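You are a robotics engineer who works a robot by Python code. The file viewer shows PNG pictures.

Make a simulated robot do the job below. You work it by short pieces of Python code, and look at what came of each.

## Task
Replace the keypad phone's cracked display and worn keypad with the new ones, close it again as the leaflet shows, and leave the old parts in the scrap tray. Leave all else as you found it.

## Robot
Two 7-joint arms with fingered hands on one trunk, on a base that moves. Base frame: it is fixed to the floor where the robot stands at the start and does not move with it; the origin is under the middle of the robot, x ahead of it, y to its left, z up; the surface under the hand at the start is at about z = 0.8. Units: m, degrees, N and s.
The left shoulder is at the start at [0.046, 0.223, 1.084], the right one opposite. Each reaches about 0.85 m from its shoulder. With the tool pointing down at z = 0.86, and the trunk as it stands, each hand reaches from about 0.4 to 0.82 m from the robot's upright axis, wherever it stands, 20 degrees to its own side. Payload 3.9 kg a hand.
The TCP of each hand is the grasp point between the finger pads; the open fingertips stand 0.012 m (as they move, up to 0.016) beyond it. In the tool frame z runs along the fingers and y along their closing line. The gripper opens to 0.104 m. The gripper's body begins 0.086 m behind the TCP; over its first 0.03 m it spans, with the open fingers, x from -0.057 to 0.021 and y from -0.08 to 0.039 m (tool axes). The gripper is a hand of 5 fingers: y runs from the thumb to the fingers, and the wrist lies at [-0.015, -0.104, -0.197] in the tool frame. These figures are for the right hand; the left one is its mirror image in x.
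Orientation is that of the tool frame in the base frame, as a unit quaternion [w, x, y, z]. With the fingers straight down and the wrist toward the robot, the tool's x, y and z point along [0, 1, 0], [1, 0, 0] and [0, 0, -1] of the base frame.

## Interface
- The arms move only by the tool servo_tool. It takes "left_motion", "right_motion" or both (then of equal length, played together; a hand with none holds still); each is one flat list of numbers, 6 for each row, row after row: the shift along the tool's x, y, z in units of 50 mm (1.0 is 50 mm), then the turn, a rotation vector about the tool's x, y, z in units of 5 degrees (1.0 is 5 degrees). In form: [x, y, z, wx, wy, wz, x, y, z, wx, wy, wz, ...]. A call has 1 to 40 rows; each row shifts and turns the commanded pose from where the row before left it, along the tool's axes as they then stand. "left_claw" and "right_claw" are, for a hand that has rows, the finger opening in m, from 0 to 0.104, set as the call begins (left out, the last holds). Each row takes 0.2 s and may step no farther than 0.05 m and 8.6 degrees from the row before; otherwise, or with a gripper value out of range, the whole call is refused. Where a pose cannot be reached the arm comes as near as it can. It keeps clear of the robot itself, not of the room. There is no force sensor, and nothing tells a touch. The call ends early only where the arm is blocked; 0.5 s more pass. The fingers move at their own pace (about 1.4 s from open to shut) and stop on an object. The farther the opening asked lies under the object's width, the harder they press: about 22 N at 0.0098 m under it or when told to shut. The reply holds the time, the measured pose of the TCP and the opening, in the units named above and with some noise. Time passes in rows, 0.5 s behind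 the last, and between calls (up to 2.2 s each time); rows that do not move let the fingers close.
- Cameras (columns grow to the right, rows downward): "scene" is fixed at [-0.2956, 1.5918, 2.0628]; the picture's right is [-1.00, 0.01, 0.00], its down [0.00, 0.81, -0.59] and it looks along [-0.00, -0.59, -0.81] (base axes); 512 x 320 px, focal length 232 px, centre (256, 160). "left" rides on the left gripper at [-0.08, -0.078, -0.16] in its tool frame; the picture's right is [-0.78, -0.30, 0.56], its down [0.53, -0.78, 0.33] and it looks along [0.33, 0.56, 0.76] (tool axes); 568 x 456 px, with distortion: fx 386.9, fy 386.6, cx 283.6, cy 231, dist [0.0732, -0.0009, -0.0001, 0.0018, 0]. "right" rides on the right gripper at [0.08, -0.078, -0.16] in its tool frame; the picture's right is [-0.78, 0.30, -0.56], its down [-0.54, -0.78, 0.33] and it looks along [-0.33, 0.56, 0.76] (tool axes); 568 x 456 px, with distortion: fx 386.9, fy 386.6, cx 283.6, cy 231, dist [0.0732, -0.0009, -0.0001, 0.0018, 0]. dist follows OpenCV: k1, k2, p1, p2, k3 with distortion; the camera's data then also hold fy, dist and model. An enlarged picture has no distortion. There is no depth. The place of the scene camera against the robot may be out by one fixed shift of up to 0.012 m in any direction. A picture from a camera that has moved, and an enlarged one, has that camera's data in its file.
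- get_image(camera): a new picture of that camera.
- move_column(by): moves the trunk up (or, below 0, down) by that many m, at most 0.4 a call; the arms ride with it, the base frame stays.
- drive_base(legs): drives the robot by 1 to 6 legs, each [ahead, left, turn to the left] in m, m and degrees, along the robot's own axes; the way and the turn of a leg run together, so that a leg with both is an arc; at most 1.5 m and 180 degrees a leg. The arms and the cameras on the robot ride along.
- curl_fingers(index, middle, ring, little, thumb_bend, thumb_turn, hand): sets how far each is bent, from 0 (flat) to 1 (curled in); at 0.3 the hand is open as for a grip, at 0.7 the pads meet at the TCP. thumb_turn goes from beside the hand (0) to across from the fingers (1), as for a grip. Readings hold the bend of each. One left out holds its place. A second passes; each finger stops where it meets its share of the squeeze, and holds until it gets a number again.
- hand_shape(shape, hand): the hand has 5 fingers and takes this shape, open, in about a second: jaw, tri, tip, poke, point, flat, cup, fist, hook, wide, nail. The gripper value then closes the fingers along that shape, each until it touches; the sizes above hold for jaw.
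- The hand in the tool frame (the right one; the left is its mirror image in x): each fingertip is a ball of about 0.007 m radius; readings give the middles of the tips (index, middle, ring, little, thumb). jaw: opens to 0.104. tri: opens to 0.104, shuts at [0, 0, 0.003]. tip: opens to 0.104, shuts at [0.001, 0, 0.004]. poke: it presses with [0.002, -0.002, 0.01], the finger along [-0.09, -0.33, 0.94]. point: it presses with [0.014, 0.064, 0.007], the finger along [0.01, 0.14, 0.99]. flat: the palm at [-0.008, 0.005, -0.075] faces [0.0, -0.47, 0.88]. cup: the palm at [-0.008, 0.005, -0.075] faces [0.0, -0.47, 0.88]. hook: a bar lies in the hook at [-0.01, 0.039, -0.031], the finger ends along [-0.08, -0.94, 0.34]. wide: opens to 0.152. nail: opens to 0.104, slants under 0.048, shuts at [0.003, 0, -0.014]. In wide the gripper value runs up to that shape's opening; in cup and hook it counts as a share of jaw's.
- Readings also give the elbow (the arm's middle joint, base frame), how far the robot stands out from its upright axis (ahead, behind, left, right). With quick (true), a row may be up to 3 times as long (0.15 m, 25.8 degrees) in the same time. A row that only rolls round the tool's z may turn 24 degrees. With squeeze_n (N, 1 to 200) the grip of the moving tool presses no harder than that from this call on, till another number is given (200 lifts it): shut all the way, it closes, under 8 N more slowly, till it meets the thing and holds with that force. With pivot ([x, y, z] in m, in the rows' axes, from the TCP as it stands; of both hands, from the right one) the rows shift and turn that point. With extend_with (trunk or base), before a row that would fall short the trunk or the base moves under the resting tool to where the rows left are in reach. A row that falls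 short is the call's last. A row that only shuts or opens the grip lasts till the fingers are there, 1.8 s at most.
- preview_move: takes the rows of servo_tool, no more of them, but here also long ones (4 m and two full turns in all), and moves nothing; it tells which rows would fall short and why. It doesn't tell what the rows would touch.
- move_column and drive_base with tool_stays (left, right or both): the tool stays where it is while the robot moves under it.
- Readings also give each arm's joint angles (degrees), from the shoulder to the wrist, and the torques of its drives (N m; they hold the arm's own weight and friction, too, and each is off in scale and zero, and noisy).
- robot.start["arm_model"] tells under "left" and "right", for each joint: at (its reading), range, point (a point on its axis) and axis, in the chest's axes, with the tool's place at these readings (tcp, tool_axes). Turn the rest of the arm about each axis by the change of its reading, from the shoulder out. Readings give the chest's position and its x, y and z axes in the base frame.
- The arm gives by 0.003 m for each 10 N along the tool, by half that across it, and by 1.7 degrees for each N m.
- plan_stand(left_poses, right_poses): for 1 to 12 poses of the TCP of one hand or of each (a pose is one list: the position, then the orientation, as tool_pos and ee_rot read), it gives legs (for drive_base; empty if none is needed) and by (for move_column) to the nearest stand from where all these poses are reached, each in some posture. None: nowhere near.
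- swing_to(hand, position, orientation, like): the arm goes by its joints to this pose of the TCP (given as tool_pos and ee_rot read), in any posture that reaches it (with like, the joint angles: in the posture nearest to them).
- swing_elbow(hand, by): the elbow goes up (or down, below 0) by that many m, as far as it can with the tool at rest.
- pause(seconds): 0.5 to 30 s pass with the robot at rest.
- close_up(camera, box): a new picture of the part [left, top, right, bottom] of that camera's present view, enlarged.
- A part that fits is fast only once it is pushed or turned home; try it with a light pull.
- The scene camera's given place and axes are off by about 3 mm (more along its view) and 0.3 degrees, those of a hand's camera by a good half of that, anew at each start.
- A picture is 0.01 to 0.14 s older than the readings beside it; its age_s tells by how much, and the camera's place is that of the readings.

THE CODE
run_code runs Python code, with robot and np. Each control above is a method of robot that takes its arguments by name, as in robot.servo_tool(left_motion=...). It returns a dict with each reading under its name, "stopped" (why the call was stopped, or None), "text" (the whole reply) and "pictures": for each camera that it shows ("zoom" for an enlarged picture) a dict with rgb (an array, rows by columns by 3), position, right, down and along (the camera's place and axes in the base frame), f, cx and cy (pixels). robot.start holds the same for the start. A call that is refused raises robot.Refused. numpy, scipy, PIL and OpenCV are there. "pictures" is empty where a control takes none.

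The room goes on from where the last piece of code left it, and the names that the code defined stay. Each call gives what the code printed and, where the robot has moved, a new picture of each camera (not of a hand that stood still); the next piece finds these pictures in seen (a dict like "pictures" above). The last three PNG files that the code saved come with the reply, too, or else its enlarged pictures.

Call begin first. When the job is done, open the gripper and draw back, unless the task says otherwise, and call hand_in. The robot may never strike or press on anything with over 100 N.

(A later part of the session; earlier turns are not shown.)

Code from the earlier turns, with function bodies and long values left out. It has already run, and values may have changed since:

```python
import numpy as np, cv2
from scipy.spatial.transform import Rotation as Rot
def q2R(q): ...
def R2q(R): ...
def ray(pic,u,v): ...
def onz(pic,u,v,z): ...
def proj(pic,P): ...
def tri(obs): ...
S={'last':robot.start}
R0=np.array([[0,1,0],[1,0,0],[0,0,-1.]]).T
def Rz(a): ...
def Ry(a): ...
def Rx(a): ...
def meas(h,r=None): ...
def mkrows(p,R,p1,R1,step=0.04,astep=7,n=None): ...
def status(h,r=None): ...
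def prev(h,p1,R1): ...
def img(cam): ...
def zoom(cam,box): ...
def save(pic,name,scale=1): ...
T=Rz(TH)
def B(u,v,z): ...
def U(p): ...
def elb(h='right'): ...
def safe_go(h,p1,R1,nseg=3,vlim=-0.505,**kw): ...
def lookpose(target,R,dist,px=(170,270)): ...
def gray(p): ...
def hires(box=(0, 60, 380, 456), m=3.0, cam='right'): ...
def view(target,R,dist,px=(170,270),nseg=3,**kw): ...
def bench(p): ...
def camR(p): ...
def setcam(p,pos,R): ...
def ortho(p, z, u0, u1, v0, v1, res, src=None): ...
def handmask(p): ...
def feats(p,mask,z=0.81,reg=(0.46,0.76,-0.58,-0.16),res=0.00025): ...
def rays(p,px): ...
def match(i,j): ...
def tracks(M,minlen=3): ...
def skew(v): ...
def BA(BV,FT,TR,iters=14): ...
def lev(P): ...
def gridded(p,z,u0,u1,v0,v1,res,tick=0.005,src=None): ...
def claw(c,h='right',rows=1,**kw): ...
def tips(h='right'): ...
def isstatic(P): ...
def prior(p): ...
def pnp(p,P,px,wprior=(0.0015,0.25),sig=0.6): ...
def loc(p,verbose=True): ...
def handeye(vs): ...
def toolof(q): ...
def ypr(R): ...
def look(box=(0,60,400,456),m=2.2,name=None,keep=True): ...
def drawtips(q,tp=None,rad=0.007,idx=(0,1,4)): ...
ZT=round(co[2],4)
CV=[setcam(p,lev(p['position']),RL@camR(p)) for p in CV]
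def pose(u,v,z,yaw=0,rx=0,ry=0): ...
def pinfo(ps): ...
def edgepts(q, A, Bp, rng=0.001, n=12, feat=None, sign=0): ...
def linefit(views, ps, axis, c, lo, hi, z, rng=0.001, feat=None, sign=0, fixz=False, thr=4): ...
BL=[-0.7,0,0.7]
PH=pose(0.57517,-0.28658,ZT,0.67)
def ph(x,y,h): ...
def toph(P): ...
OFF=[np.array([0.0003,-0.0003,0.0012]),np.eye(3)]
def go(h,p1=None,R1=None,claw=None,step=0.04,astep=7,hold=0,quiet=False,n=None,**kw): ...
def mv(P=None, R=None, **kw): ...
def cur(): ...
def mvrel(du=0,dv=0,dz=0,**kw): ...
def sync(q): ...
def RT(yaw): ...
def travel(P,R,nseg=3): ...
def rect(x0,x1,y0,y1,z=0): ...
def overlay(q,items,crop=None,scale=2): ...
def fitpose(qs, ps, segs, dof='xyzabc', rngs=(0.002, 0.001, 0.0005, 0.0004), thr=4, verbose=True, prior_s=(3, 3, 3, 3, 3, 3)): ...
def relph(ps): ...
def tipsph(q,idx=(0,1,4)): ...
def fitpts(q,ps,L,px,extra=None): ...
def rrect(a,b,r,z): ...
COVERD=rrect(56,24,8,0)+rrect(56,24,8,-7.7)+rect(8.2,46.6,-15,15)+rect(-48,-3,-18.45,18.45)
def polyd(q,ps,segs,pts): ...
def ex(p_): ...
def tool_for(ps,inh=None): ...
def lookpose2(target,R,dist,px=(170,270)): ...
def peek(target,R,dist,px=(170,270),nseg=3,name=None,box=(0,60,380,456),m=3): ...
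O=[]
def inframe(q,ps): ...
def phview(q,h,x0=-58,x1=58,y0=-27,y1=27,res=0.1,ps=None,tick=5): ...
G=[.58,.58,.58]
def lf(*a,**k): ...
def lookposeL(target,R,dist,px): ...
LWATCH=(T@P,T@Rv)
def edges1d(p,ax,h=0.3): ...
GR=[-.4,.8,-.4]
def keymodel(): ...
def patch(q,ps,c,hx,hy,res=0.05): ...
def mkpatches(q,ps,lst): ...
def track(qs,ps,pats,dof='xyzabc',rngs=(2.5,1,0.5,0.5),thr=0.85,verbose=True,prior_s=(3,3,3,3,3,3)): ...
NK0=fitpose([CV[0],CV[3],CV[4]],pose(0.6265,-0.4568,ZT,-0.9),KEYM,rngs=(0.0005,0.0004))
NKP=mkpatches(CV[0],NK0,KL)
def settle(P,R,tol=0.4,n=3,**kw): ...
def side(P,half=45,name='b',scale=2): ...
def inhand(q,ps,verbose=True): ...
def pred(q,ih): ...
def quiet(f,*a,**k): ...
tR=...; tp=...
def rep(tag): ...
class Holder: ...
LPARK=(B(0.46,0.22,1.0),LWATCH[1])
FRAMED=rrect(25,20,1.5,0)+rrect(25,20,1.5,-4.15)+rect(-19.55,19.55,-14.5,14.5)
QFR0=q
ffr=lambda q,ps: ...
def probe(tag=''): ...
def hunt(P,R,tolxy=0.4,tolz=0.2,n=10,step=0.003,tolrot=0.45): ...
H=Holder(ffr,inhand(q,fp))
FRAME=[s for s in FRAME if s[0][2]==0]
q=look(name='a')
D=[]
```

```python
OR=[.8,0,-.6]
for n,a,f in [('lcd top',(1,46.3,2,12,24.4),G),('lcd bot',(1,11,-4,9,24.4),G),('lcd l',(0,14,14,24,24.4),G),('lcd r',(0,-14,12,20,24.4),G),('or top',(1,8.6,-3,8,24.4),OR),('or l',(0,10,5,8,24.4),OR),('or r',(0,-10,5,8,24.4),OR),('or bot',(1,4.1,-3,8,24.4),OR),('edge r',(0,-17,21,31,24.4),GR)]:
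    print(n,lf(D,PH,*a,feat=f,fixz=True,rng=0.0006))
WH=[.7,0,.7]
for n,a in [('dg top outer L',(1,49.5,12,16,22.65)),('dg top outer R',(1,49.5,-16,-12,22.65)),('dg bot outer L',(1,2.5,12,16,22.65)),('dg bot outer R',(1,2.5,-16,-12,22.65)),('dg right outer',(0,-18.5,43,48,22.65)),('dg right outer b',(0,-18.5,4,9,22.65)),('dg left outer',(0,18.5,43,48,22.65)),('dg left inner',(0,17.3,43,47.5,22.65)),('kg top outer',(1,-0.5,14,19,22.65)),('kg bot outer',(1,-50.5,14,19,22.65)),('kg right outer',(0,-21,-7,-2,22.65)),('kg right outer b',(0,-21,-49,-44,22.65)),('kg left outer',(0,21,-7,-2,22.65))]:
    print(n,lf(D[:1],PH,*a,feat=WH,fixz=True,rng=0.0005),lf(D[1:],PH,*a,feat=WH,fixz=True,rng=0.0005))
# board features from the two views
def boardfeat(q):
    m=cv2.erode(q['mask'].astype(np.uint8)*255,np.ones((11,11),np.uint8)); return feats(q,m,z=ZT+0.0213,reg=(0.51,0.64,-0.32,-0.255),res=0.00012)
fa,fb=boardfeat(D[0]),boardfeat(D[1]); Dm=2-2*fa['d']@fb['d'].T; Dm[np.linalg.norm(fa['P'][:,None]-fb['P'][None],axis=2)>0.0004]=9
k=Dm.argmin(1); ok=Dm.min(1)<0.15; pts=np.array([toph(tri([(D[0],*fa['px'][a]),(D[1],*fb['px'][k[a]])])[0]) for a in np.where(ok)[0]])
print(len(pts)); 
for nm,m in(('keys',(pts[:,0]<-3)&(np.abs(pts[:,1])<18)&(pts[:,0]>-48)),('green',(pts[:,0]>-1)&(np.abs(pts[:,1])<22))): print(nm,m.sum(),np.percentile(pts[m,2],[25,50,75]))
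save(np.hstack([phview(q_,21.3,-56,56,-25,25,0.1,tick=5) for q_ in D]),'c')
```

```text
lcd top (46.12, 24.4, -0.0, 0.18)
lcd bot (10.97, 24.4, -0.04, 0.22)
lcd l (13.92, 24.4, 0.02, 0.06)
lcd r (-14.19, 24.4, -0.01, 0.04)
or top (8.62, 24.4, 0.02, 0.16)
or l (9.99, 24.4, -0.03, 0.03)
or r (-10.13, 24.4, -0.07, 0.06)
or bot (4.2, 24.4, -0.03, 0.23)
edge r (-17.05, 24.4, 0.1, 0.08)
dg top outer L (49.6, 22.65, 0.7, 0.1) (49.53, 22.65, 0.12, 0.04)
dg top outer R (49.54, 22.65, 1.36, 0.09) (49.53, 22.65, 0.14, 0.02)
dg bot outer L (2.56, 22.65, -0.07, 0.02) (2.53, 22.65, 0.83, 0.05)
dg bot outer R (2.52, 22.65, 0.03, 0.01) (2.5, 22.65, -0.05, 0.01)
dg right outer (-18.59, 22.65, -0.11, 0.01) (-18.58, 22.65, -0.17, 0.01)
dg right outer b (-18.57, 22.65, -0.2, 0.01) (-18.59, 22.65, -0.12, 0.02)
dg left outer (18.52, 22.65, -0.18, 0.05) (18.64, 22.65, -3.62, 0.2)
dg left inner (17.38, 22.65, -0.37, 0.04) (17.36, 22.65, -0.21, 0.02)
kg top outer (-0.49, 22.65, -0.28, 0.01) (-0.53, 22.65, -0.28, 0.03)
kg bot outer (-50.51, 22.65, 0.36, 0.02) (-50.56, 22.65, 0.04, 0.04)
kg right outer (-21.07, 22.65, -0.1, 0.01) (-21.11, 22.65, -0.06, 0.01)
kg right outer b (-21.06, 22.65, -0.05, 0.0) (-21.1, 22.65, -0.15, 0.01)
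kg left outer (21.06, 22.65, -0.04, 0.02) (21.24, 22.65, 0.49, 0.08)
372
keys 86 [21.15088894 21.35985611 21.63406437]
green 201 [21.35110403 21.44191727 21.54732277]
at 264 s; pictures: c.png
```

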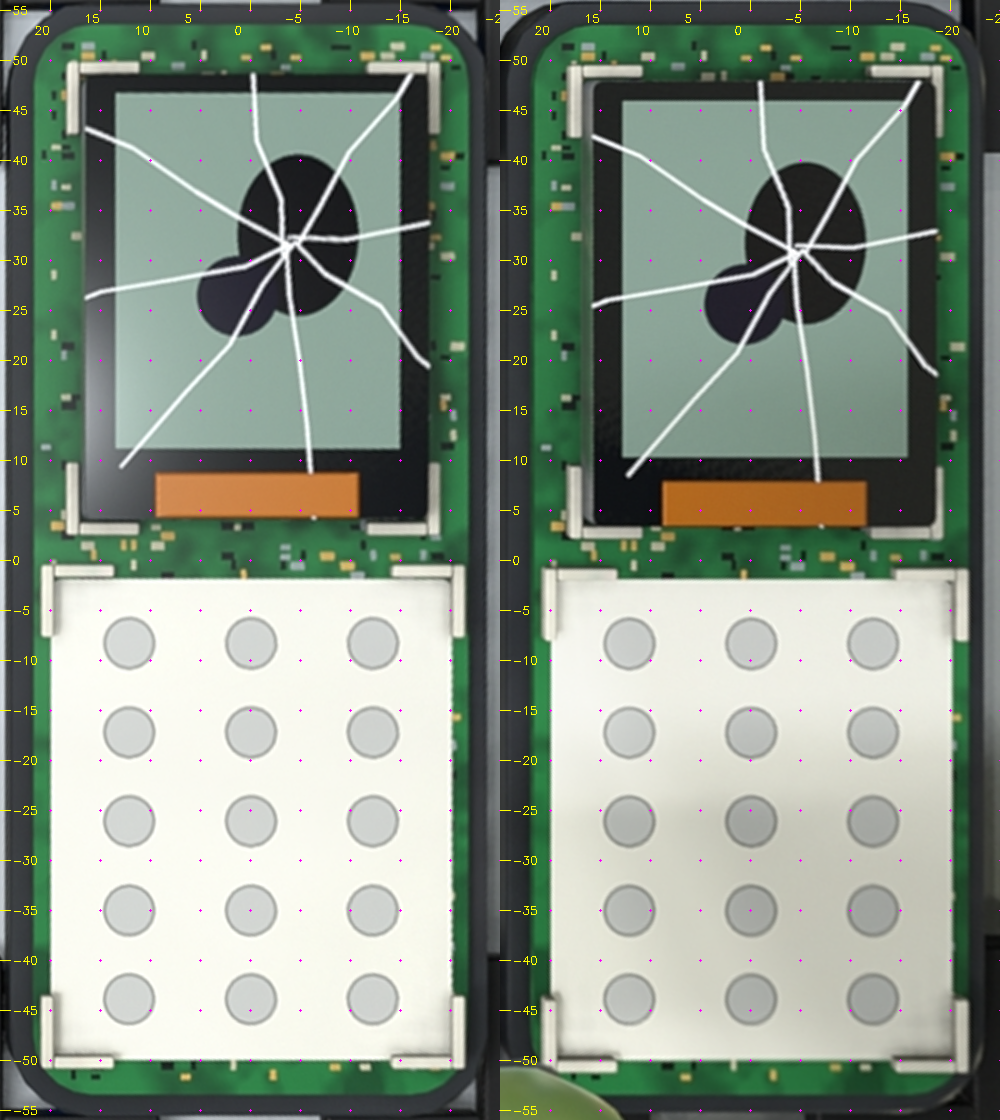

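```python
DISP=[((20.03,-13,0),(20.03,13,0),G),((-15.12,-13,0),(-15.12,13,0),G),((-14,14.05,0),(19,14.05,0),G),((-14,-14.05,0),(19,-14.05,0),G),((-17.47,-9,0),(-17.47,9,0),OR),((-21,10.06,0),(-18.2,10.06,0),OR),((-21,-10.06,0),(-18.2,-10.06,0),OR)]
DISPD=rrect(22,17,1,0)+rrect(22,17,1,-3)+[s[:2] for s in DISP]
ND0=fitpose([CV[0],CV[3],CV[4],O[2],D[1]],pose(0.5289,-0.456,ZT+0.003,16),DISP,rngs=(0.001,0.0005,0.0004))
for n,a in dict(right=(0,-17,-18,18,0),bot=(1,-22,11,15,0),top=(1,22,-14,14,0),left=(0,17,-18,18,0)).items(): print(n,lf([CV[0]],ND0,*a,fixz=True,feat=G,rng=0.0005),lf([CV[4]],ND0,*a,fixz=True,feat=G,rng=0.0005))
fdp=lambda q,ps:fitpose(q,ps,DISP,rngs=(0.0012,0.0006,0.0004,0.0003))
travel(ph(25,0,45),RT(-89.33),2); claw(0.037,rows=3)
q=settle(ph(25,0,22),RT(-89.33),n=1,step=0.008); print(tipsph(q,(0,4)))
OD0=fdp(q,(ph(26.1,-0.1,24.4),PH[1])); relph(OD0)
q=hunt(ph(25,0,16.0),RT(-89.33),tolxy=0.6,tolz=0.6); print(tipsph(q,(0,4)),S['last']['right_joint torques'])
mv(ph(25,0,13.6),hold=1,step=0.002); q=look(); print(tipsph(q,(0,4)),S['last']['right_joint torques'],toph(toolof(q)[0]))
save(overlay(q,[(OD0,DISPD,(255,0,0))],(380,300,880,800),2),'a'); side(ph(26,0,26));
```

```text
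fit u 528.91 v -455.78 h 3.18 yaw 16.38 ry 0.02 rx -0.23 | n 595 in 595 med 0.05 sd [0.01 0.03 0.04 0.07 0.07 0.06]
right (-16.9, -0.0, 0.06, 0.01) (-16.82, -0.0, 0.1, 0.01)
bot (-22.02, -0.0, -0.26, 0.01) (-22.0, 0.0, -0.07, 0.01)
top (21.94, 0.0, 0.04, 0.02) (21.81, 0.0, 0.12, 0.01)
left (16.81, -0.0, 0.04, 0.02) (16.58, -0.0, -0.03, 0.01)
elbow [ 0.379 -0.36   1.183] joints [-54.6, 130.2, 38.0, 91.0, 85.0, -90.4, 142.0]
loc: 66/85 inliers, med 0.62 px, corr [ 0.47 -0.87  0.12 -0.03 -0.11 -0.05]
tool by vision [ 598.56 -286.24  821.78] [-89.28  -0.12  -0.2 ] | read [ 599.6 -285.3  821.7] [-89.23  -0.21  -0.15] | cmd [ 599.1 -285.8  820.8] [-89.2   -0.12  -0.16]
[[25.2, -26.1, 35.7], [25.0, 25.6, 35.8]]
fit u 601.40 v -286.25 h 24.80 yaw 0.63 ry 0.00 rx 0.06 | n 113 in 113 med 0.06 sd [0.09 0.09 0.19 0.14 0.14 0.07]
   in phone frame: x 26.23 y 0.02 h 24.80 yaw -0.04 ry 0.00 rx 0.06
  try 0 [-0.16 -0.02 -0.29] [-0.17  0.14  0.08] 61
[[26.7, -26.2, 30.5], [26.4, 25.5, 30.6]] [11.79, 4.61, 6.88, -1.79, -0.38, -0.76, 0.15]
loc: 57/73 inliers, med 0.60 px, corr [-0.34  0.61  0.43 -0.11 -0.08 -0.01]
tool by vision [ 601.34 -285.89  814.87] [-89.27  -0.12  -0.19] | read [ 601.8 -285.7  815.9] [-89.23  -0.19  -0.26] | cmd [ 600.9 -285.8  813.8] [-8.925e+01  1.000e-02  4.000e-02]
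[[28.0, -25.8, 28.8], [27.8, 25.9, 28.9]] [11.75, 4.64, 6.91, -2.03, -0.35, -0.73, 0.11] [26.17412471  0.38296582 13.96790587]
at 270 s; pictures: scene, right, a.png, b.png
```

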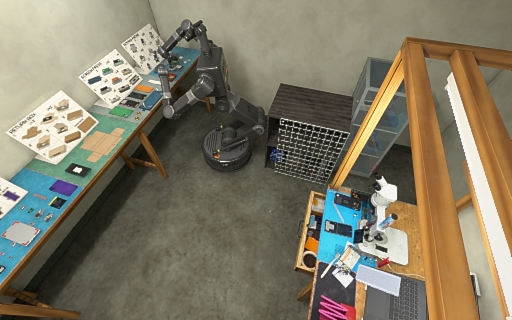

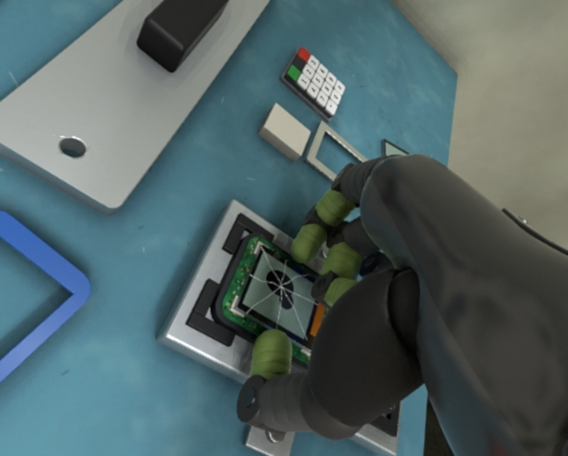

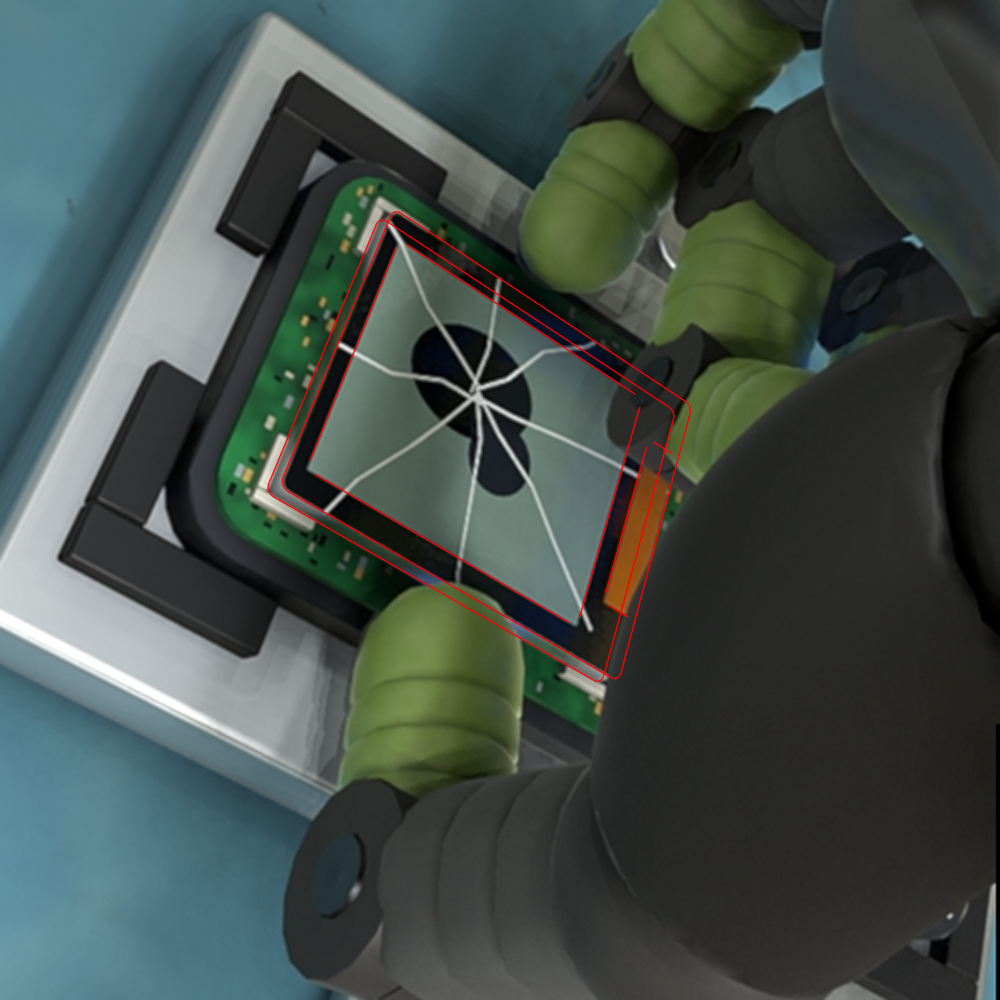

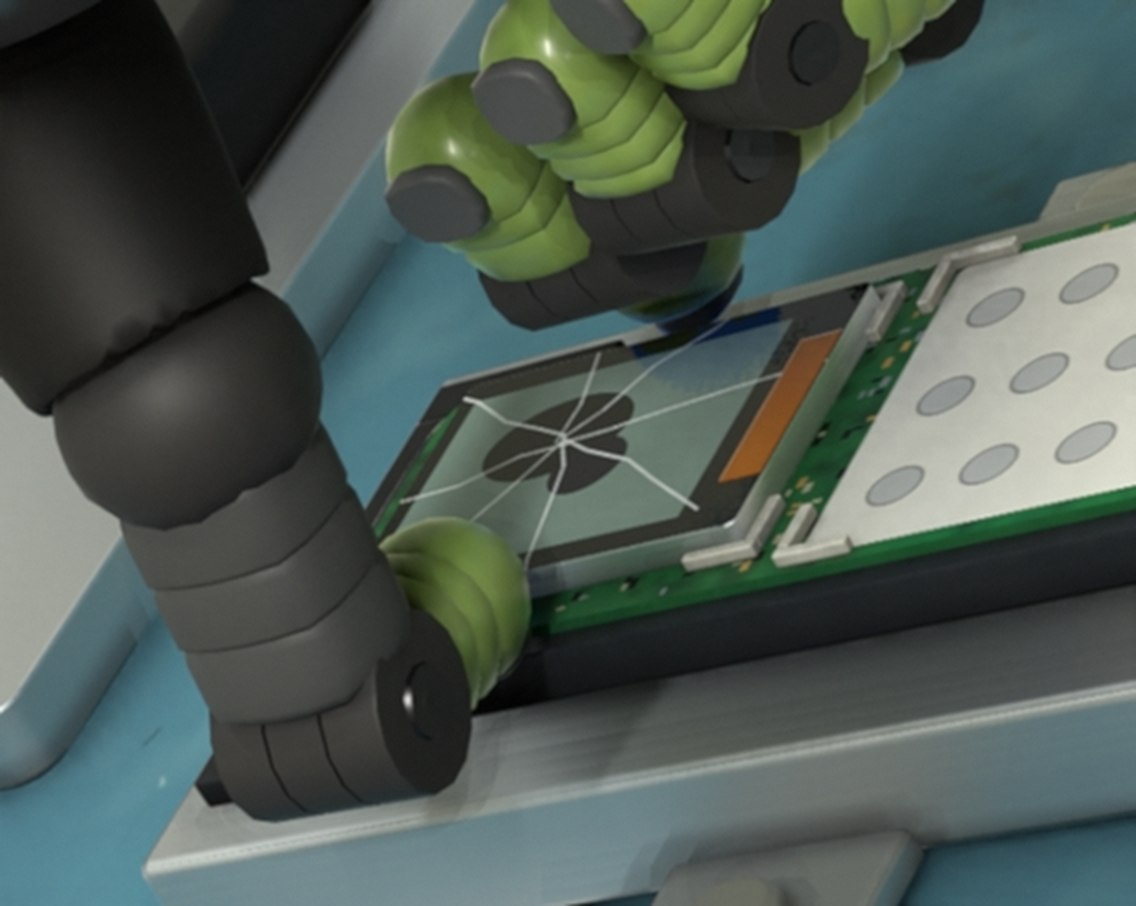

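```python
mvrel(-1.3,0,-0.7,hold=1); q=look(); print(tipsph(q,(0,4)),S['last']['right_joint torques'],toph(toolof(q)[0]))
r=claw(0.0,rows=1,squeeze_n=5); print(r['right_finger_gap'],r['right_joint torques'])
q=look(); print(tipsph(q,(0,4))); dp=fdp(q,OD0); relph(dp); H=Holder(fdp,inhand(q,dp)); side(ph(26,0,26),name='c')
mvrel(dz=5,step=0.0025,hold=1); H.see(); print(S['last']['right_joint torques'],tipsph(H.q,(0,4)))
save(overlay(H.q,[(H.ps,DISPD,(255,0,0))],(380,300,880,800),2),'a'); side(ph(26,0,26));
```

```text
loc: 54/73 inliers, med 0.53 px, corr [-1.62 -0.73  1.12 -0.11 -0.05 -0.01]
tool by vision [ 599.74 -286.09  814.93] [-89.28  -0.14  -0.14] | read [ 599.2 -285.3  814.2] [-89.23  -0.21  -0.15] | cmd [ 599.6 -285.8  813.1] [-8.925e+01  1.000e-02  4.000e-02]
[[26.4, -26.0, 28.8], [26.2, 25.7, 29.0]] [11.31, 4.84, 6.8, -2.07, -0.38, -0.72, 0.11] [24.57589699  0.20638318 14.02862142]
0.0322 [12.0, 4.03, 7.25, -1.5, -0.27, -0.49, 0.05]
loc: 54/70 inliers, med 0.54 px, corr [-1.62 -0.56  0.64 -0.1  -0.01  0.01]
tool by vision [ 599.74 -285.63  814.65] [-89.29  -0.16  -0.2 ] | read [ 599.3 -284.9  814.2] [-89.23  -0.19  -0.26] | cmd [ 599.6 -285.8  813.1] [-8.925e+01  1.000e-02  4.000e-02]
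[[27.2, -21.3, 28.7], [26.1, 23.6, 28.6]]
fit u 601.80 v -285.74 h 24.92 yaw 0.44 ry -0.00 rx 0.01 | n 106 in 103 med 0.07 sd [0.09 0.09 0.18 0.13 0.13 0.07]
   in phone frame: x 26.64 y 0.53 h 24.92 yaw -0.23 ry -0.00 rx 0.01
   in hand [  2.02   0.17 -11.17] [ 0.21 -0.16 -0.27] gap 0.0322
 part x 27.35 y 0.18 h 28.88 yaw -0.51 ry 1.83 rx 0.42 | tool [24.91  0.2  18.67] inh [  2.43   0.05 -10.21] [ 0.6   1.76 -0.57] n 63 12 gap 0.0294
[11.61, 3.98, 6.7, -1.69, -0.28, -0.91, 0.06] [[28.4, -21.6, 33.2], [26.5, 21.9, 34.0]]
at 277 s; pictures: scene, right, c.png, a.png, b.png
```

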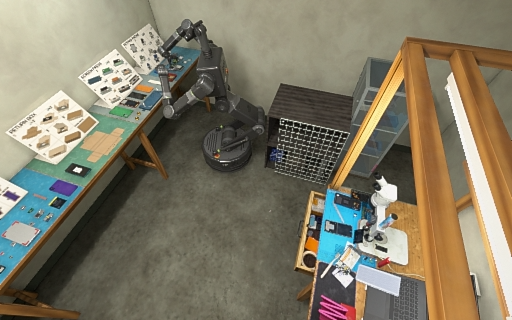

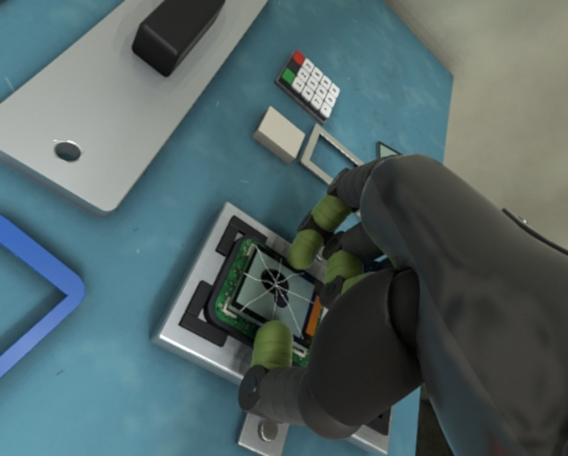

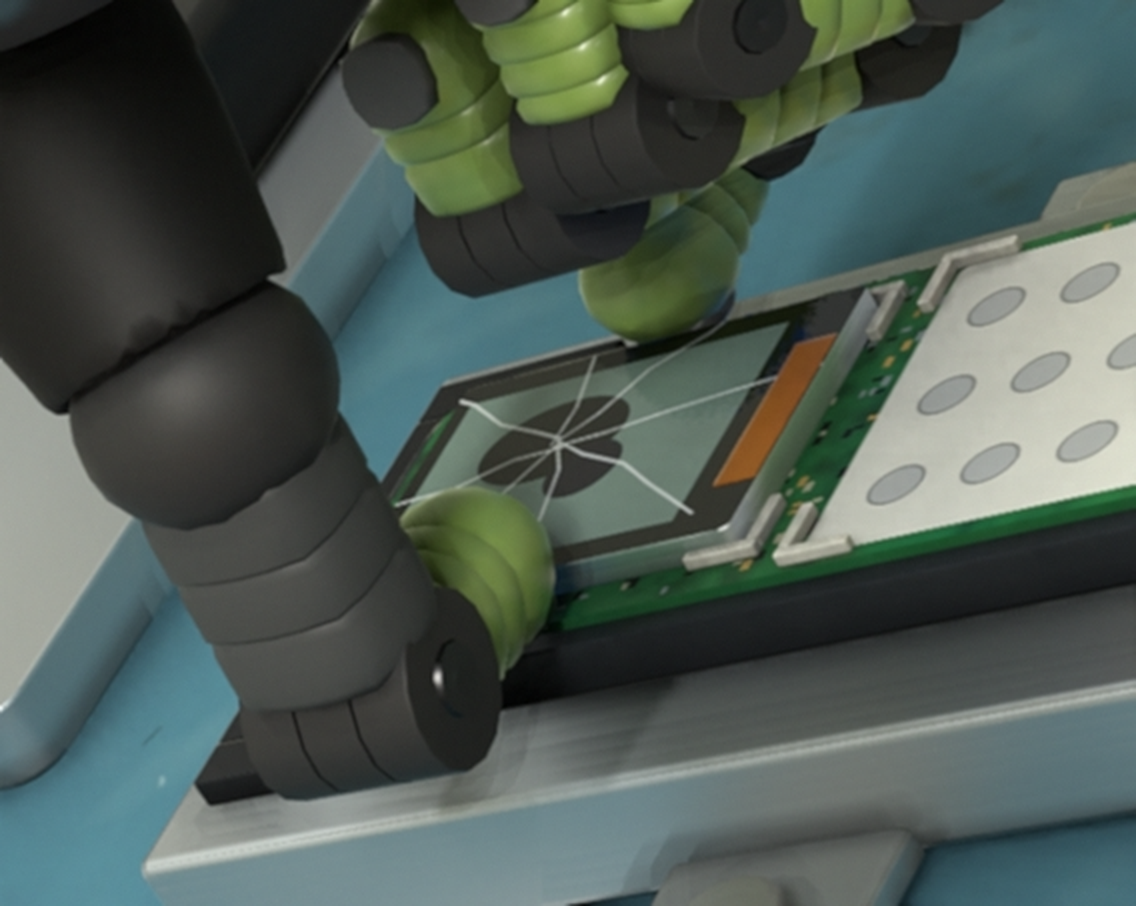

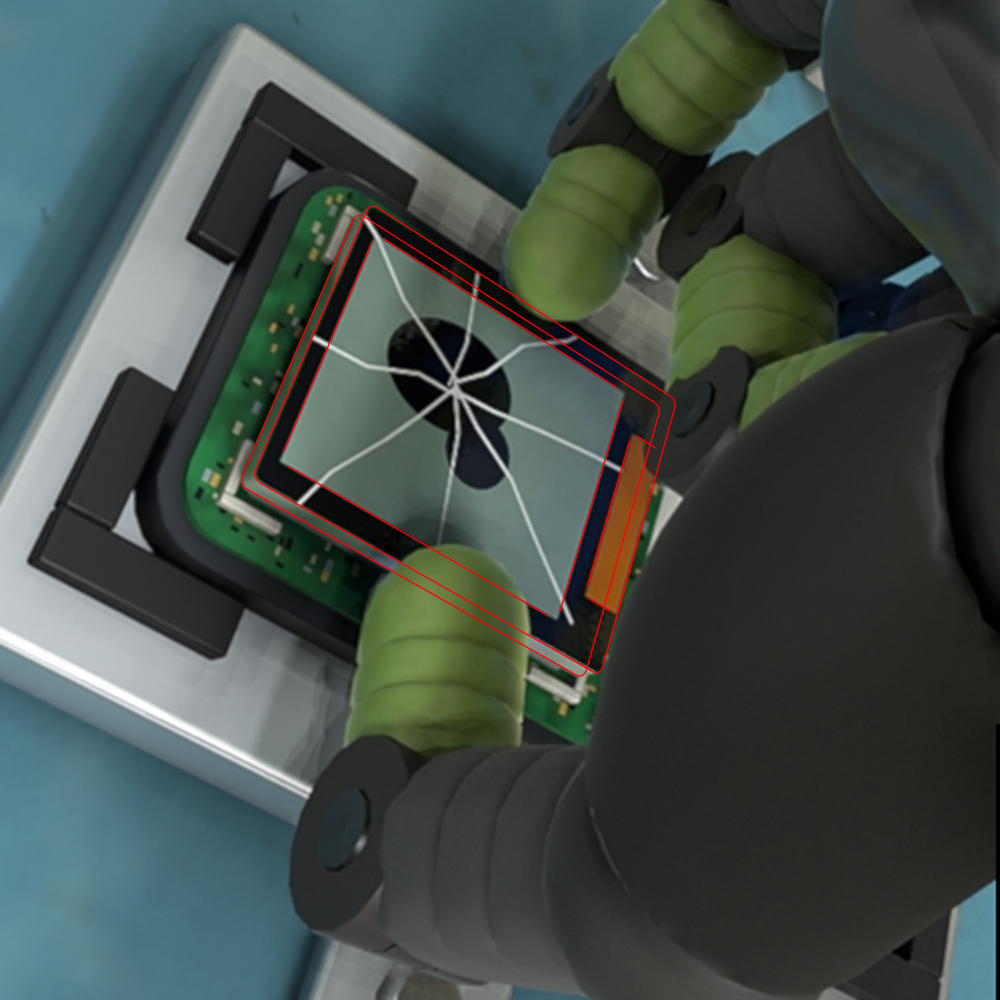

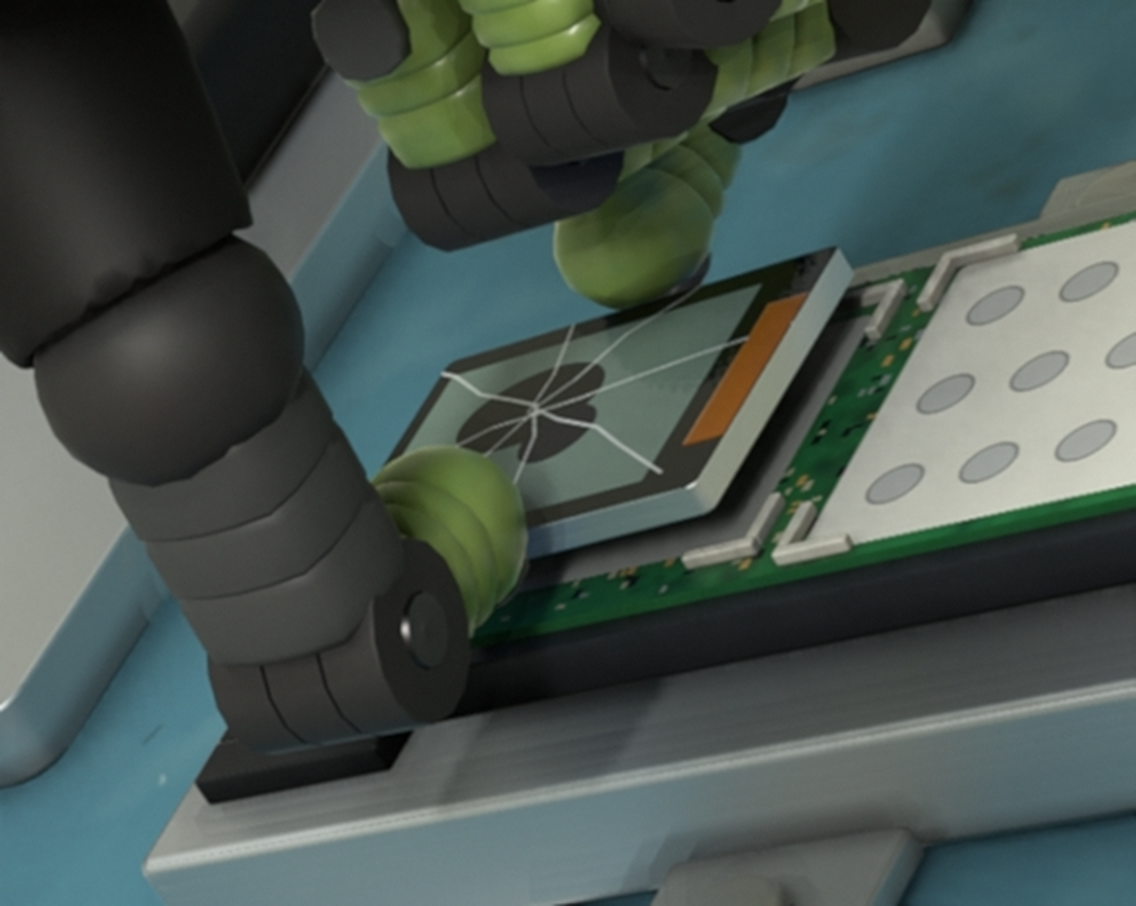

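```python
go('left',*LPARK,step=0.03); H.see()
mvrel(dz=14,step=0.005)
P,R=tool_for(pose(0.597,-0.124,ZT+0.042,28),H.ih); prev('right',T@(P-[0,0,0.03]),T@R)
mv(P,R,step=0.015,astep=4,hold=1); print(S['last']['right_joint angles']); H.see(); print(pinfo(H.ps))
save(overlay(H.q,[(H.ps,DISPD,(255,0,0)),((H.ps[0]-[0,0,0.036],H.ps[1]),DISPD,(0,255,0))],scale=1.2),'a')
```

```text
left pos [0.5054 0.0614 0.9986] err mm [-0.7 -0.4 -1.4] rot err [ 0.04  0.11 -0.21] gap 0.1036 stopped None
 part x 27.03 y 0.10 h 28.84 yaw -0.63 ry 2.12 rx 0.40 | tool [24.54  0.14 18.67] inh [  2.47   0.07 -10.18] [ 0.57  1.96 -0.67] n 66 12 gap 0.0294
every row is in reach
right fingertips at the last pose, as now bent (base frame): [[0.53, -0.33, 0.819], [0.514, -0.308, 0.861], [0.497, -0.308, 0.868], [0.485, -0.309, 0.872], [0.523, -0.287, 0.819]]
[-59.0, 146.1, 43.9, 98.2, 79.4, -83.1, 141.7]
 part x 24.88 y 163.32 h 43.05 yaw 27.26 ry 0.81 rx 0.17 | tool [ 22.96 162.34  32.86] inh [  2.53   0.1  -10.11] [ 0.55  2.93 -0.71] n 21 12 gap 0.0294
u 598.14 v -122.98 h 43.05 yaw 27.93 ry 0.81 rx 0.17
at 283 s; pictures: scene, right, left, a.png
```

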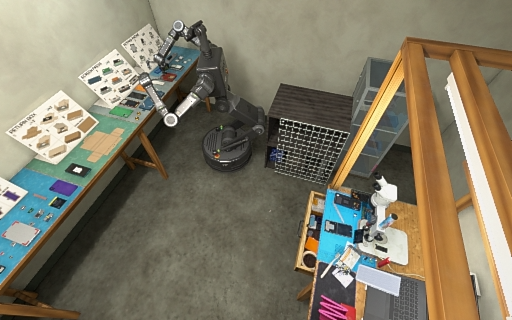

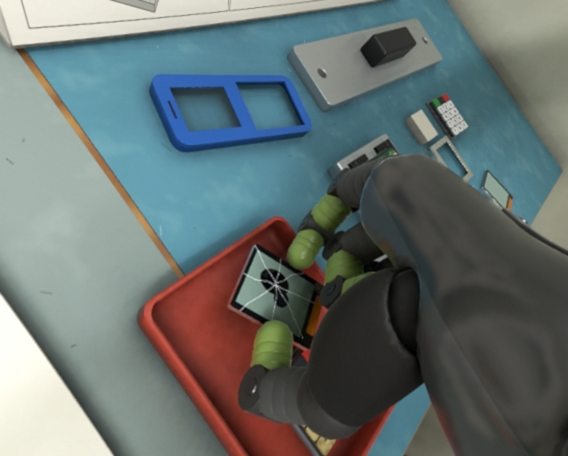

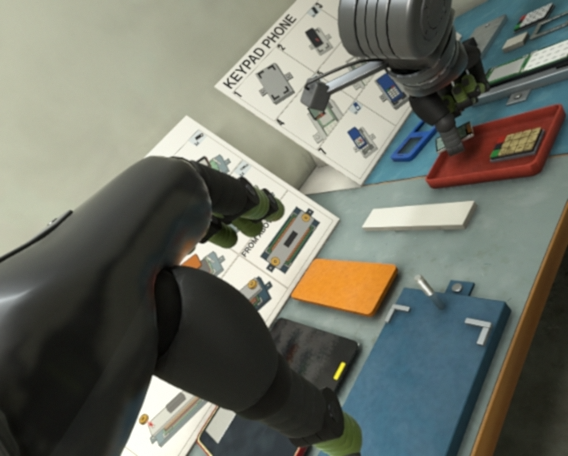

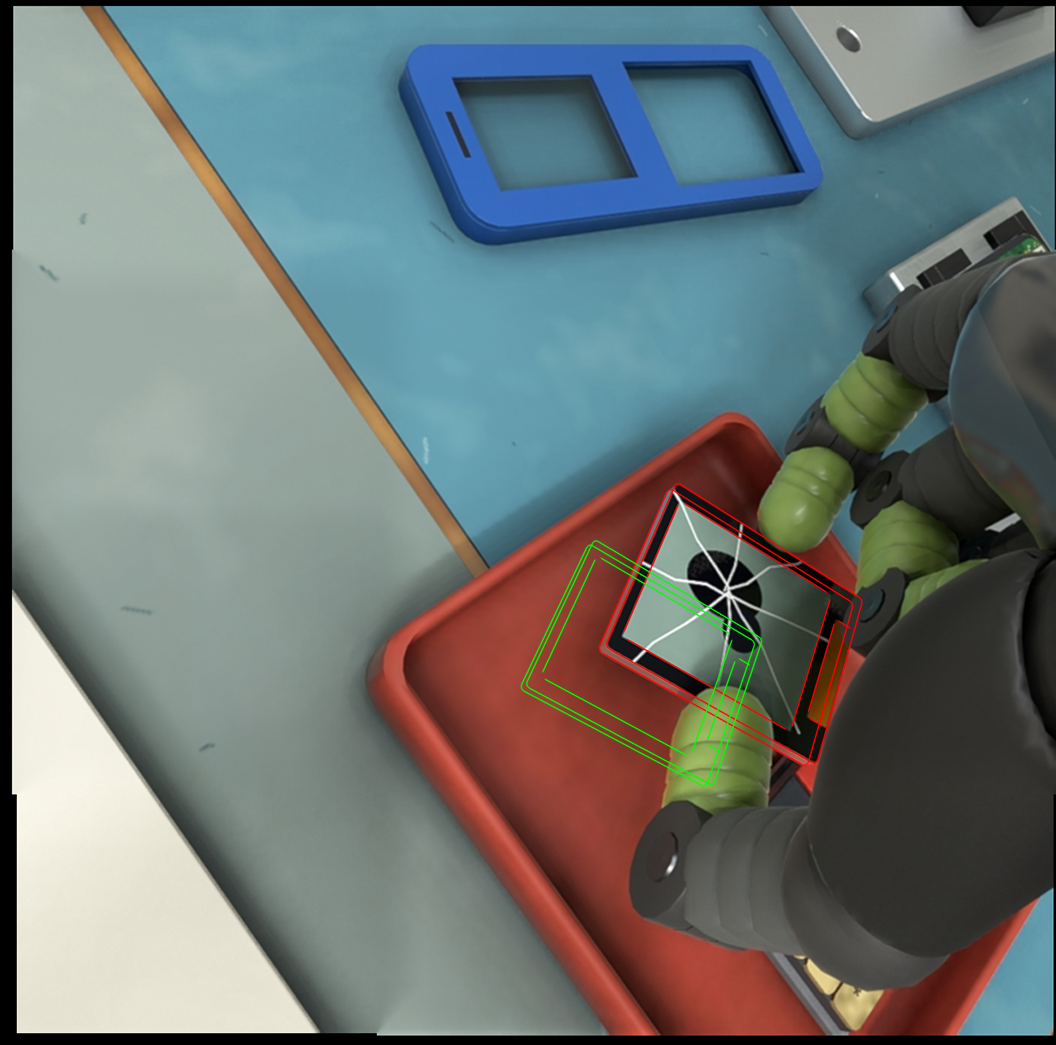

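```python
mvrel(du=-1.5,dv=-1,dz=-31,step=0.006,hold=1); print(S['last']['right_joint torques']); H.see()
claw(0.039,rows=3); mvrel(dz=60,step=0.012,hold=1)
q=look(name='a'); sync(q)
CVP=fitpose(q,pose(0.7075,-0.204,ZT+0.0077,80),[((-45,-24,0),(46,-24,0),BL),((46.6,-14,0),(46.6,14,0),G),((9,15,0),(46,15,0),G),((-3,-18,0),(-3,18,0),G),((-46,18.45,0),(-4,18.45,0),G),((-56,-14,0),(-56,14,0),G)],dof='xyc',rngs=(0.005,0.002,0.001,0.0005))
save(overlay(q,[(CVP,COVERD,(255,0,0))],scale=1.2),'a')
```

```text
[13.01, 2.63, 6.88, -1.67, -0.44, -0.73, 0.13]
 part x 23.70 y 161.20 h 10.89 yaw 27.18 ry 0.78 rx 0.14 | tool [ 21.81 160.18   0.65] inh [  2.55   0.08 -10.15] [ 0.64  3.04 -0.74] n 13 12 gap 0.0294
loc: 31/43 inliers, med 0.67 px, corr [ 0.04 -0.43 -0.15 -0.11 -0.08  0.01]
tool by vision [ 594.8  -126.57  861.83] [-61.36   2.13   0.73] | read [ 595.6 -126.1  862.7] [-61.31   2.04   0.77] | cmd [ 594.4 -125.6  861. ] [-61.34   2.15   0.64]
fit u 707.46 v -205.64 h 7.70 yaw 77.82 ry 0.00 rx 0.00 | n 182 in 161 med 0.20 sd [0.02 0.03 0.03]
at 287 s; pictures: scene, right, a.png
```

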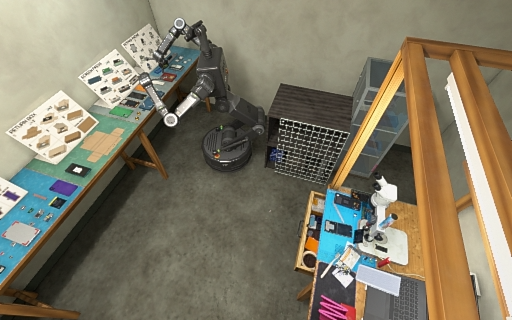

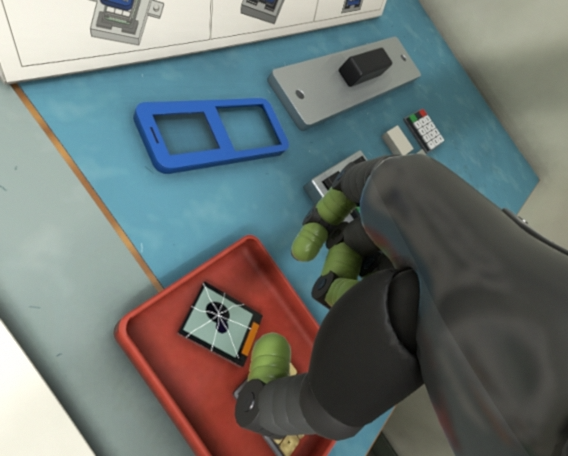

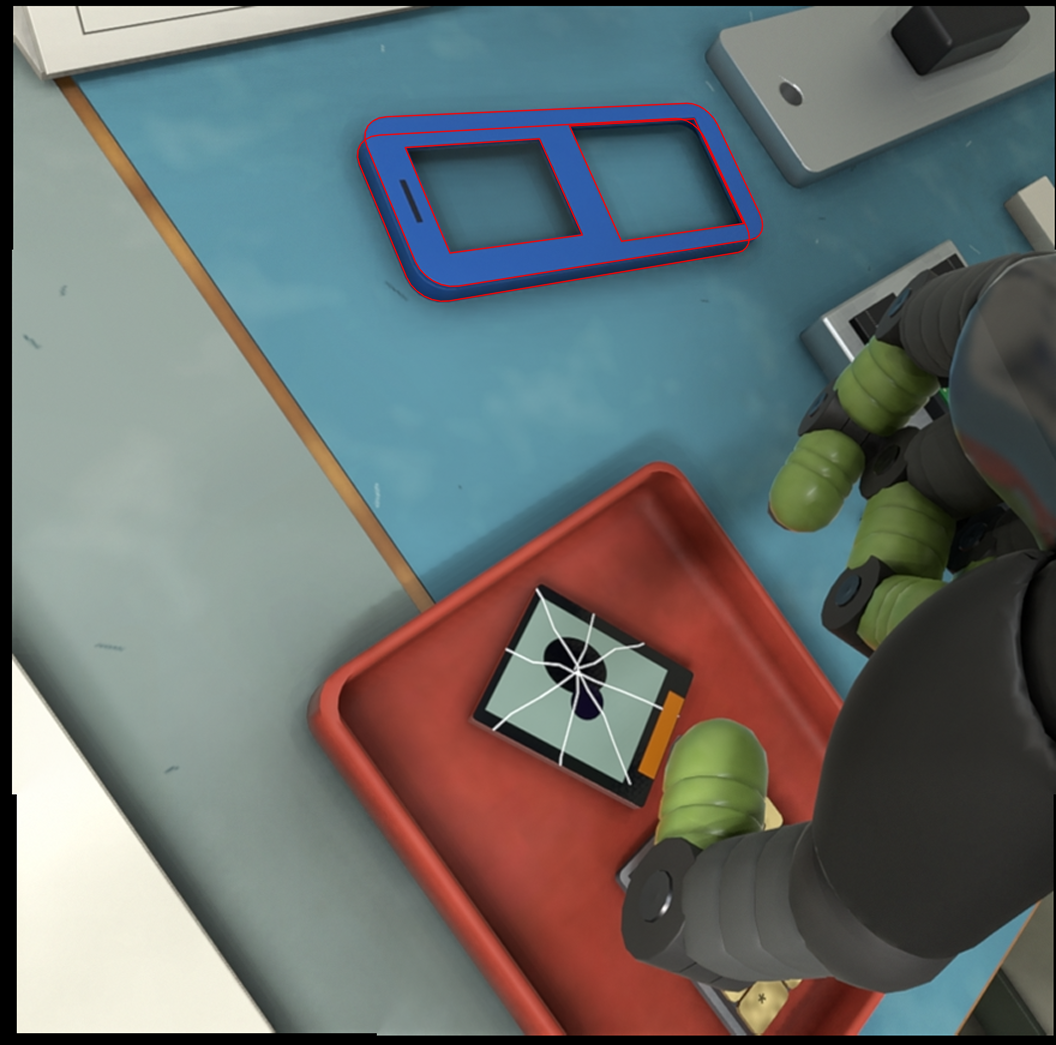

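```python
def onpart(ps,x,y,h): return np.r_[(ps[0]+ps[1]@np.array([x,y,0])/1000)[:2],ZT+h/1000]
travel(onpart(ND0,-1.8,0,60),RT(-90+16.38),6)
go('left',*LWATCH,step=0.03,quiet=True)
claw(0.041,rows=3)
q=settle(onpart(ND0,-1.8,0,12),RT(-90+16.38),n=1,step=0.01); print(elb())
nd=fitpose(q,ND0,DISP,dof='xyc',rngs=(0.002,0.001,0.0005))
tp,tR=toolof(q); print([(ND0[1].T@(tp+tR@t-ND0[0])*1000).round(1) for t in tips()[[0,4]]])
save(overlay(q,[(nd,DISPD,(255,0,0))],scale=1.2),'a'); side(ND0[0]);
```

```text
elbow near wall [ 0.25689652 -0.49121754  1.1182    ]
elbow near wall [ 0.21719231 -0.50711174  1.0496    ]
Traceback (most recent call last):
  File "code71", line 2, in <module>
    travel(onpart(ND0,-1.8,0,60),RT(-90+16.38),6)
    ~~~~~~^^^^^^^^^^^^^^^^^^^^^^^^^^^^^^^^^^^^^^^
  File "code26", line 37, in travel
    if elb()[1]<-0.505: raise RuntimeError('elbow')
                        ^^^^^^^^^^^^^^^^^^^^^^^^^^^
RuntimeError: elbow
at 294 s; pictures: scene, right
```

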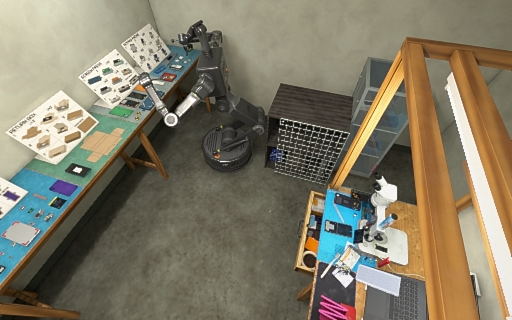

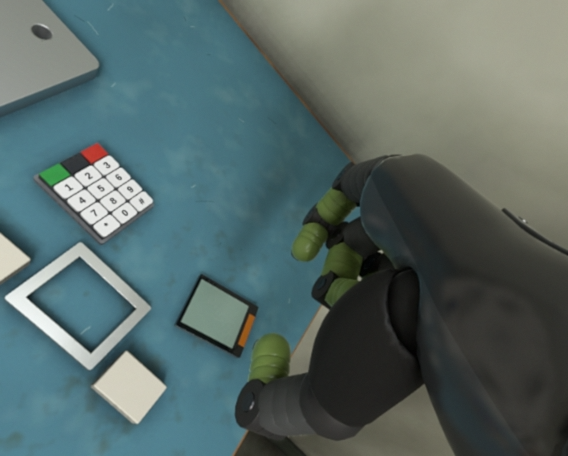

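```python
print(S['last']['stands out'],S['last']['right_joint angles'],S['last']['right_joint torques'])
S['last']=r=robot.swing_elbow(hand='right',by=0.17); print(elb(),r['right_joint angles'],r['stopped'],r['stands out']); status('right')
```

```text
[0.571, 0.411, 0.495, 0.666] [-20.0, 81.8, 27.4, 108.3, 47.0, -102.0, 102.0] [4.43, 13.16, 9.06, 0.59, -0.59, -0.12, 0.17]
[ 0.21833692 -0.5092588   1.0755    ] [-42.2, 85.8, 44.9, 107.9, 50.5, -97.8, 105.7] None [0.571, 0.409, 0.494, 0.666]
right pos [ 0.3542 -0.6     0.8627] err mm [ 0.2 -0.5  2.7] rot err [ 0.09 -0.12 -0.09] gap 0.0406 stopped None
at 296 s; pictures: scene
```

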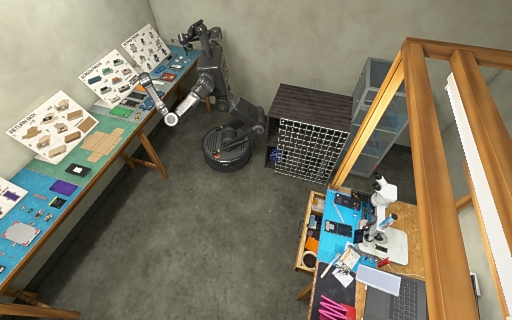

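```python
print(r['text'][-900:]); print(r['right_joint torques'])
q=look(); sync(q)
pic=bench(img('right'))
for u_,v_ in((222,2),(290,90),(350,158)): print(onz(pic,u_,v_,ZT).round(3))
z=zoom('scene',[185,10,245,60]); save(z,'a',2)
zb=bench(z); print(proj(zb,elb())*2)
```

```text
1.83, 1.58, 1.27, 0.13, 0.98, -0.09]
left_elbow: [0.2666, 0.4143, 0.9499]
right_tool_pos: [0.3542, -0.6, 0.8627]
right_ee_rot: [0.0, 1.0, -0.02, 0.001]
right_finger_gap: 0.0406
right_shape: nail
right_bend: [0.65, 0.93, 0.95, 0.96, 0.43, 1.0]
right_fingertips: [[0.0023, 0.0267, -0.0142], [-0.009, -0.0039, -0.0485], [-0.0253, -0.0072, -0.0549], [-0.0363, -0.0075, -0.0622], [0.0019, -0.0272, -0.0148]]
right_joint angles: [-42.2, 85.8, 44.9, 107.9, 50.5, -97.8, 105.7]
right_joint torques: [4.12, 8.78, 8.3, -0.03, -0.44, -0.41, 0.12]
right_elbow: [0.0445, -0.5523, 1.0755]
right hand out of reach, approached as far as the arm can: row 1
trunk travel left (down, up): [-0.214, 0.177]
robot x, y, heading: [0.0023, -0.0011, -0.0]
stands out: [0.571, 0.409, 0.494, 0.666]
chest position: [0.0036, -0.0022, 1.0986]
chest axes: [[0.9935, 0.0002, -0.1135], [0.0, 1.0, 0.0014], [0.1135, -0.0014, 0.9935]]
[4.12, 8.78, 8.3, -0.03, -0.44, -0.41, 0.12]
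loc: 58/72 inliers, med 0.51 px, corr [ 0.07 -0.26 -0.96 -0.08  0.06 -0.19]
tool by vision [ 526.07 -455.05  861.79] [-73.67   0.08  -0.18] | read [ 527.1 -455.7  862.7] [-7.369e+01  1.100e-01  3.000e-02] | cmd [ 526.7 -455.3  860. ] [-7.36e+01  2.00e-02 -9.00e-02]
[ 0.703 -0.661  0.801]
[ 0.612 -0.657  0.801]
[ 0.529 -0.661  0.801]
[[532.50123282 282.35378263]]
at 296 s; pictures: a.png
```

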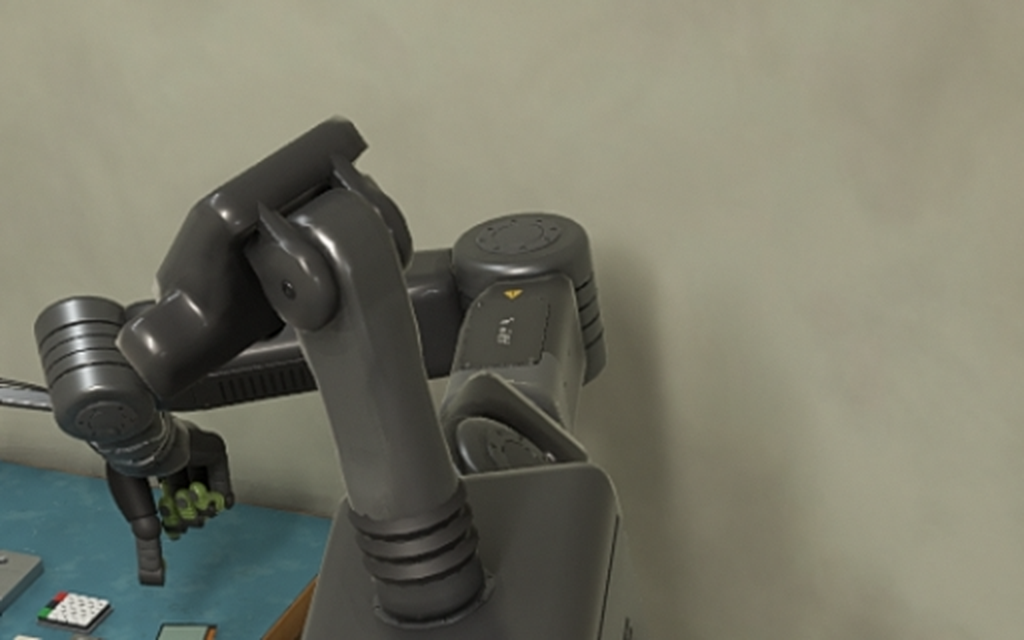

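```python
print(onz(CV[4],1011,152,ZT),onz(CV[4],845,8,ZT),onz(CV[3],1095,303,ZT),onz(O[2],1056,66,ZT))
print(tri([(CV[4],1011,152),(O[2],1056,66)]))
# floor/wall junction seen by the hand camera
print(onz(CV[1],640,1100,0.0),onz(CV[0],555,1100,0.0),onz(CV[4],805,790,0.0))
```

```text
[ 0.47541005 -0.65611077  0.8009    ] [ 0.5765873  -0.65523039  0.8009    ] [ 0.57404953 -0.6565126   0.8009    ] [ 0.47563673 -0.65582137  0.8009    ]
(array([ 0.47498618, -0.65765953,  0.79981674]), [np.float64(8.664611993640942e-05), np.float64(8.664611993646222e-05)])
[ 0.2394257  -0.67545883  0.        ] [ 0.24184886 -0.67140113  0.        ] [ 0.06463997 -0.66040289  0.        ]
at 296 s; pictures: none, as the robot has not moved
```

```python
def mv(P=None,R=None,**kw):
    kw.setdefault('quiet',True)
    r=go('right',None if P is None else T@(np.array(P)-OFF[0]),None if R is None else T@OFF[1].T@R,**kw)
    if elb()[1]<-0.56: print('elbow near wall',elb())
    return r
def travel(P,R,nseg=3,**kw):
    p,R_=cur(); rv=Rot.from_matrix(R_.T@R).as_rotvec()
    for i in range(1,nseg+1):
        mv(p+(np.array(P)-p)*i/nseg,R_@Rot.from_rotvec(rv*i/nseg).as_matrix(),**kw)
        if elb()[1]<-0.57: raise RuntimeError('elbow')
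    print('elbow',elb().round(3),'joints',S['last']['right_joint angles'])
go('left',*LWATCH,step=0.03,quiet=True)
claw(0.042,rows=3)
q=settle(onpart(ND0,-1.8,0,12),RT(-90+16.38),n=1,step=0.01); print(elb(),S['last']['right_joint angles'])
nd=fitpose(q,ND0,DISP,dof='xyc',rngs=(0.002,0.001,0.0005))
def tipsin(q,ps,idx=(0,4)):
    tp,tR=toolof(q); return [(ps[1].T@(tp+tR@t-ps[0])*1000).round(1).tolist() for t in q['tips'][list(idx)]]
print(tipsin(q,nd))
save(overlay(q,[(nd,DISPD,(255,0,0))],scale=1.2),'a'); side(ND0[0]);
```

```text
loc: 45/60 inliers, med 0.53 px, corr [ 0.16  0.29  0.74  0.09  0.04 -0.03]
tool by vision [ 525.93 -457.15  812.09] [-7.367e+01 -2.000e-02 -1.900e-01] | read [ 527.2 -457.6  812.9] [-73.81   0.     0.  ] | cmd [ 527.9 -456.5  811.2] [-7.355e+01 -6.000e-02  9.000e-02]
[ 0.22341751 -0.50554429  1.0693    ] [-44.6, 86.5, 39.8, 106.9, 49.1, -91.6, 110.3]
fit u 528.90 v -455.79 h 3.18 yaw 16.43 ry 0.02 rx -0.23 | n 112 in 111 med 0.11 sd [0.01 0.01 0.06]
[[-1.2, -28.2, 22.7], [-1.3, 28.6, 23.1]]
at 300 s; pictures: scene, right, left, a.png, b.png
```

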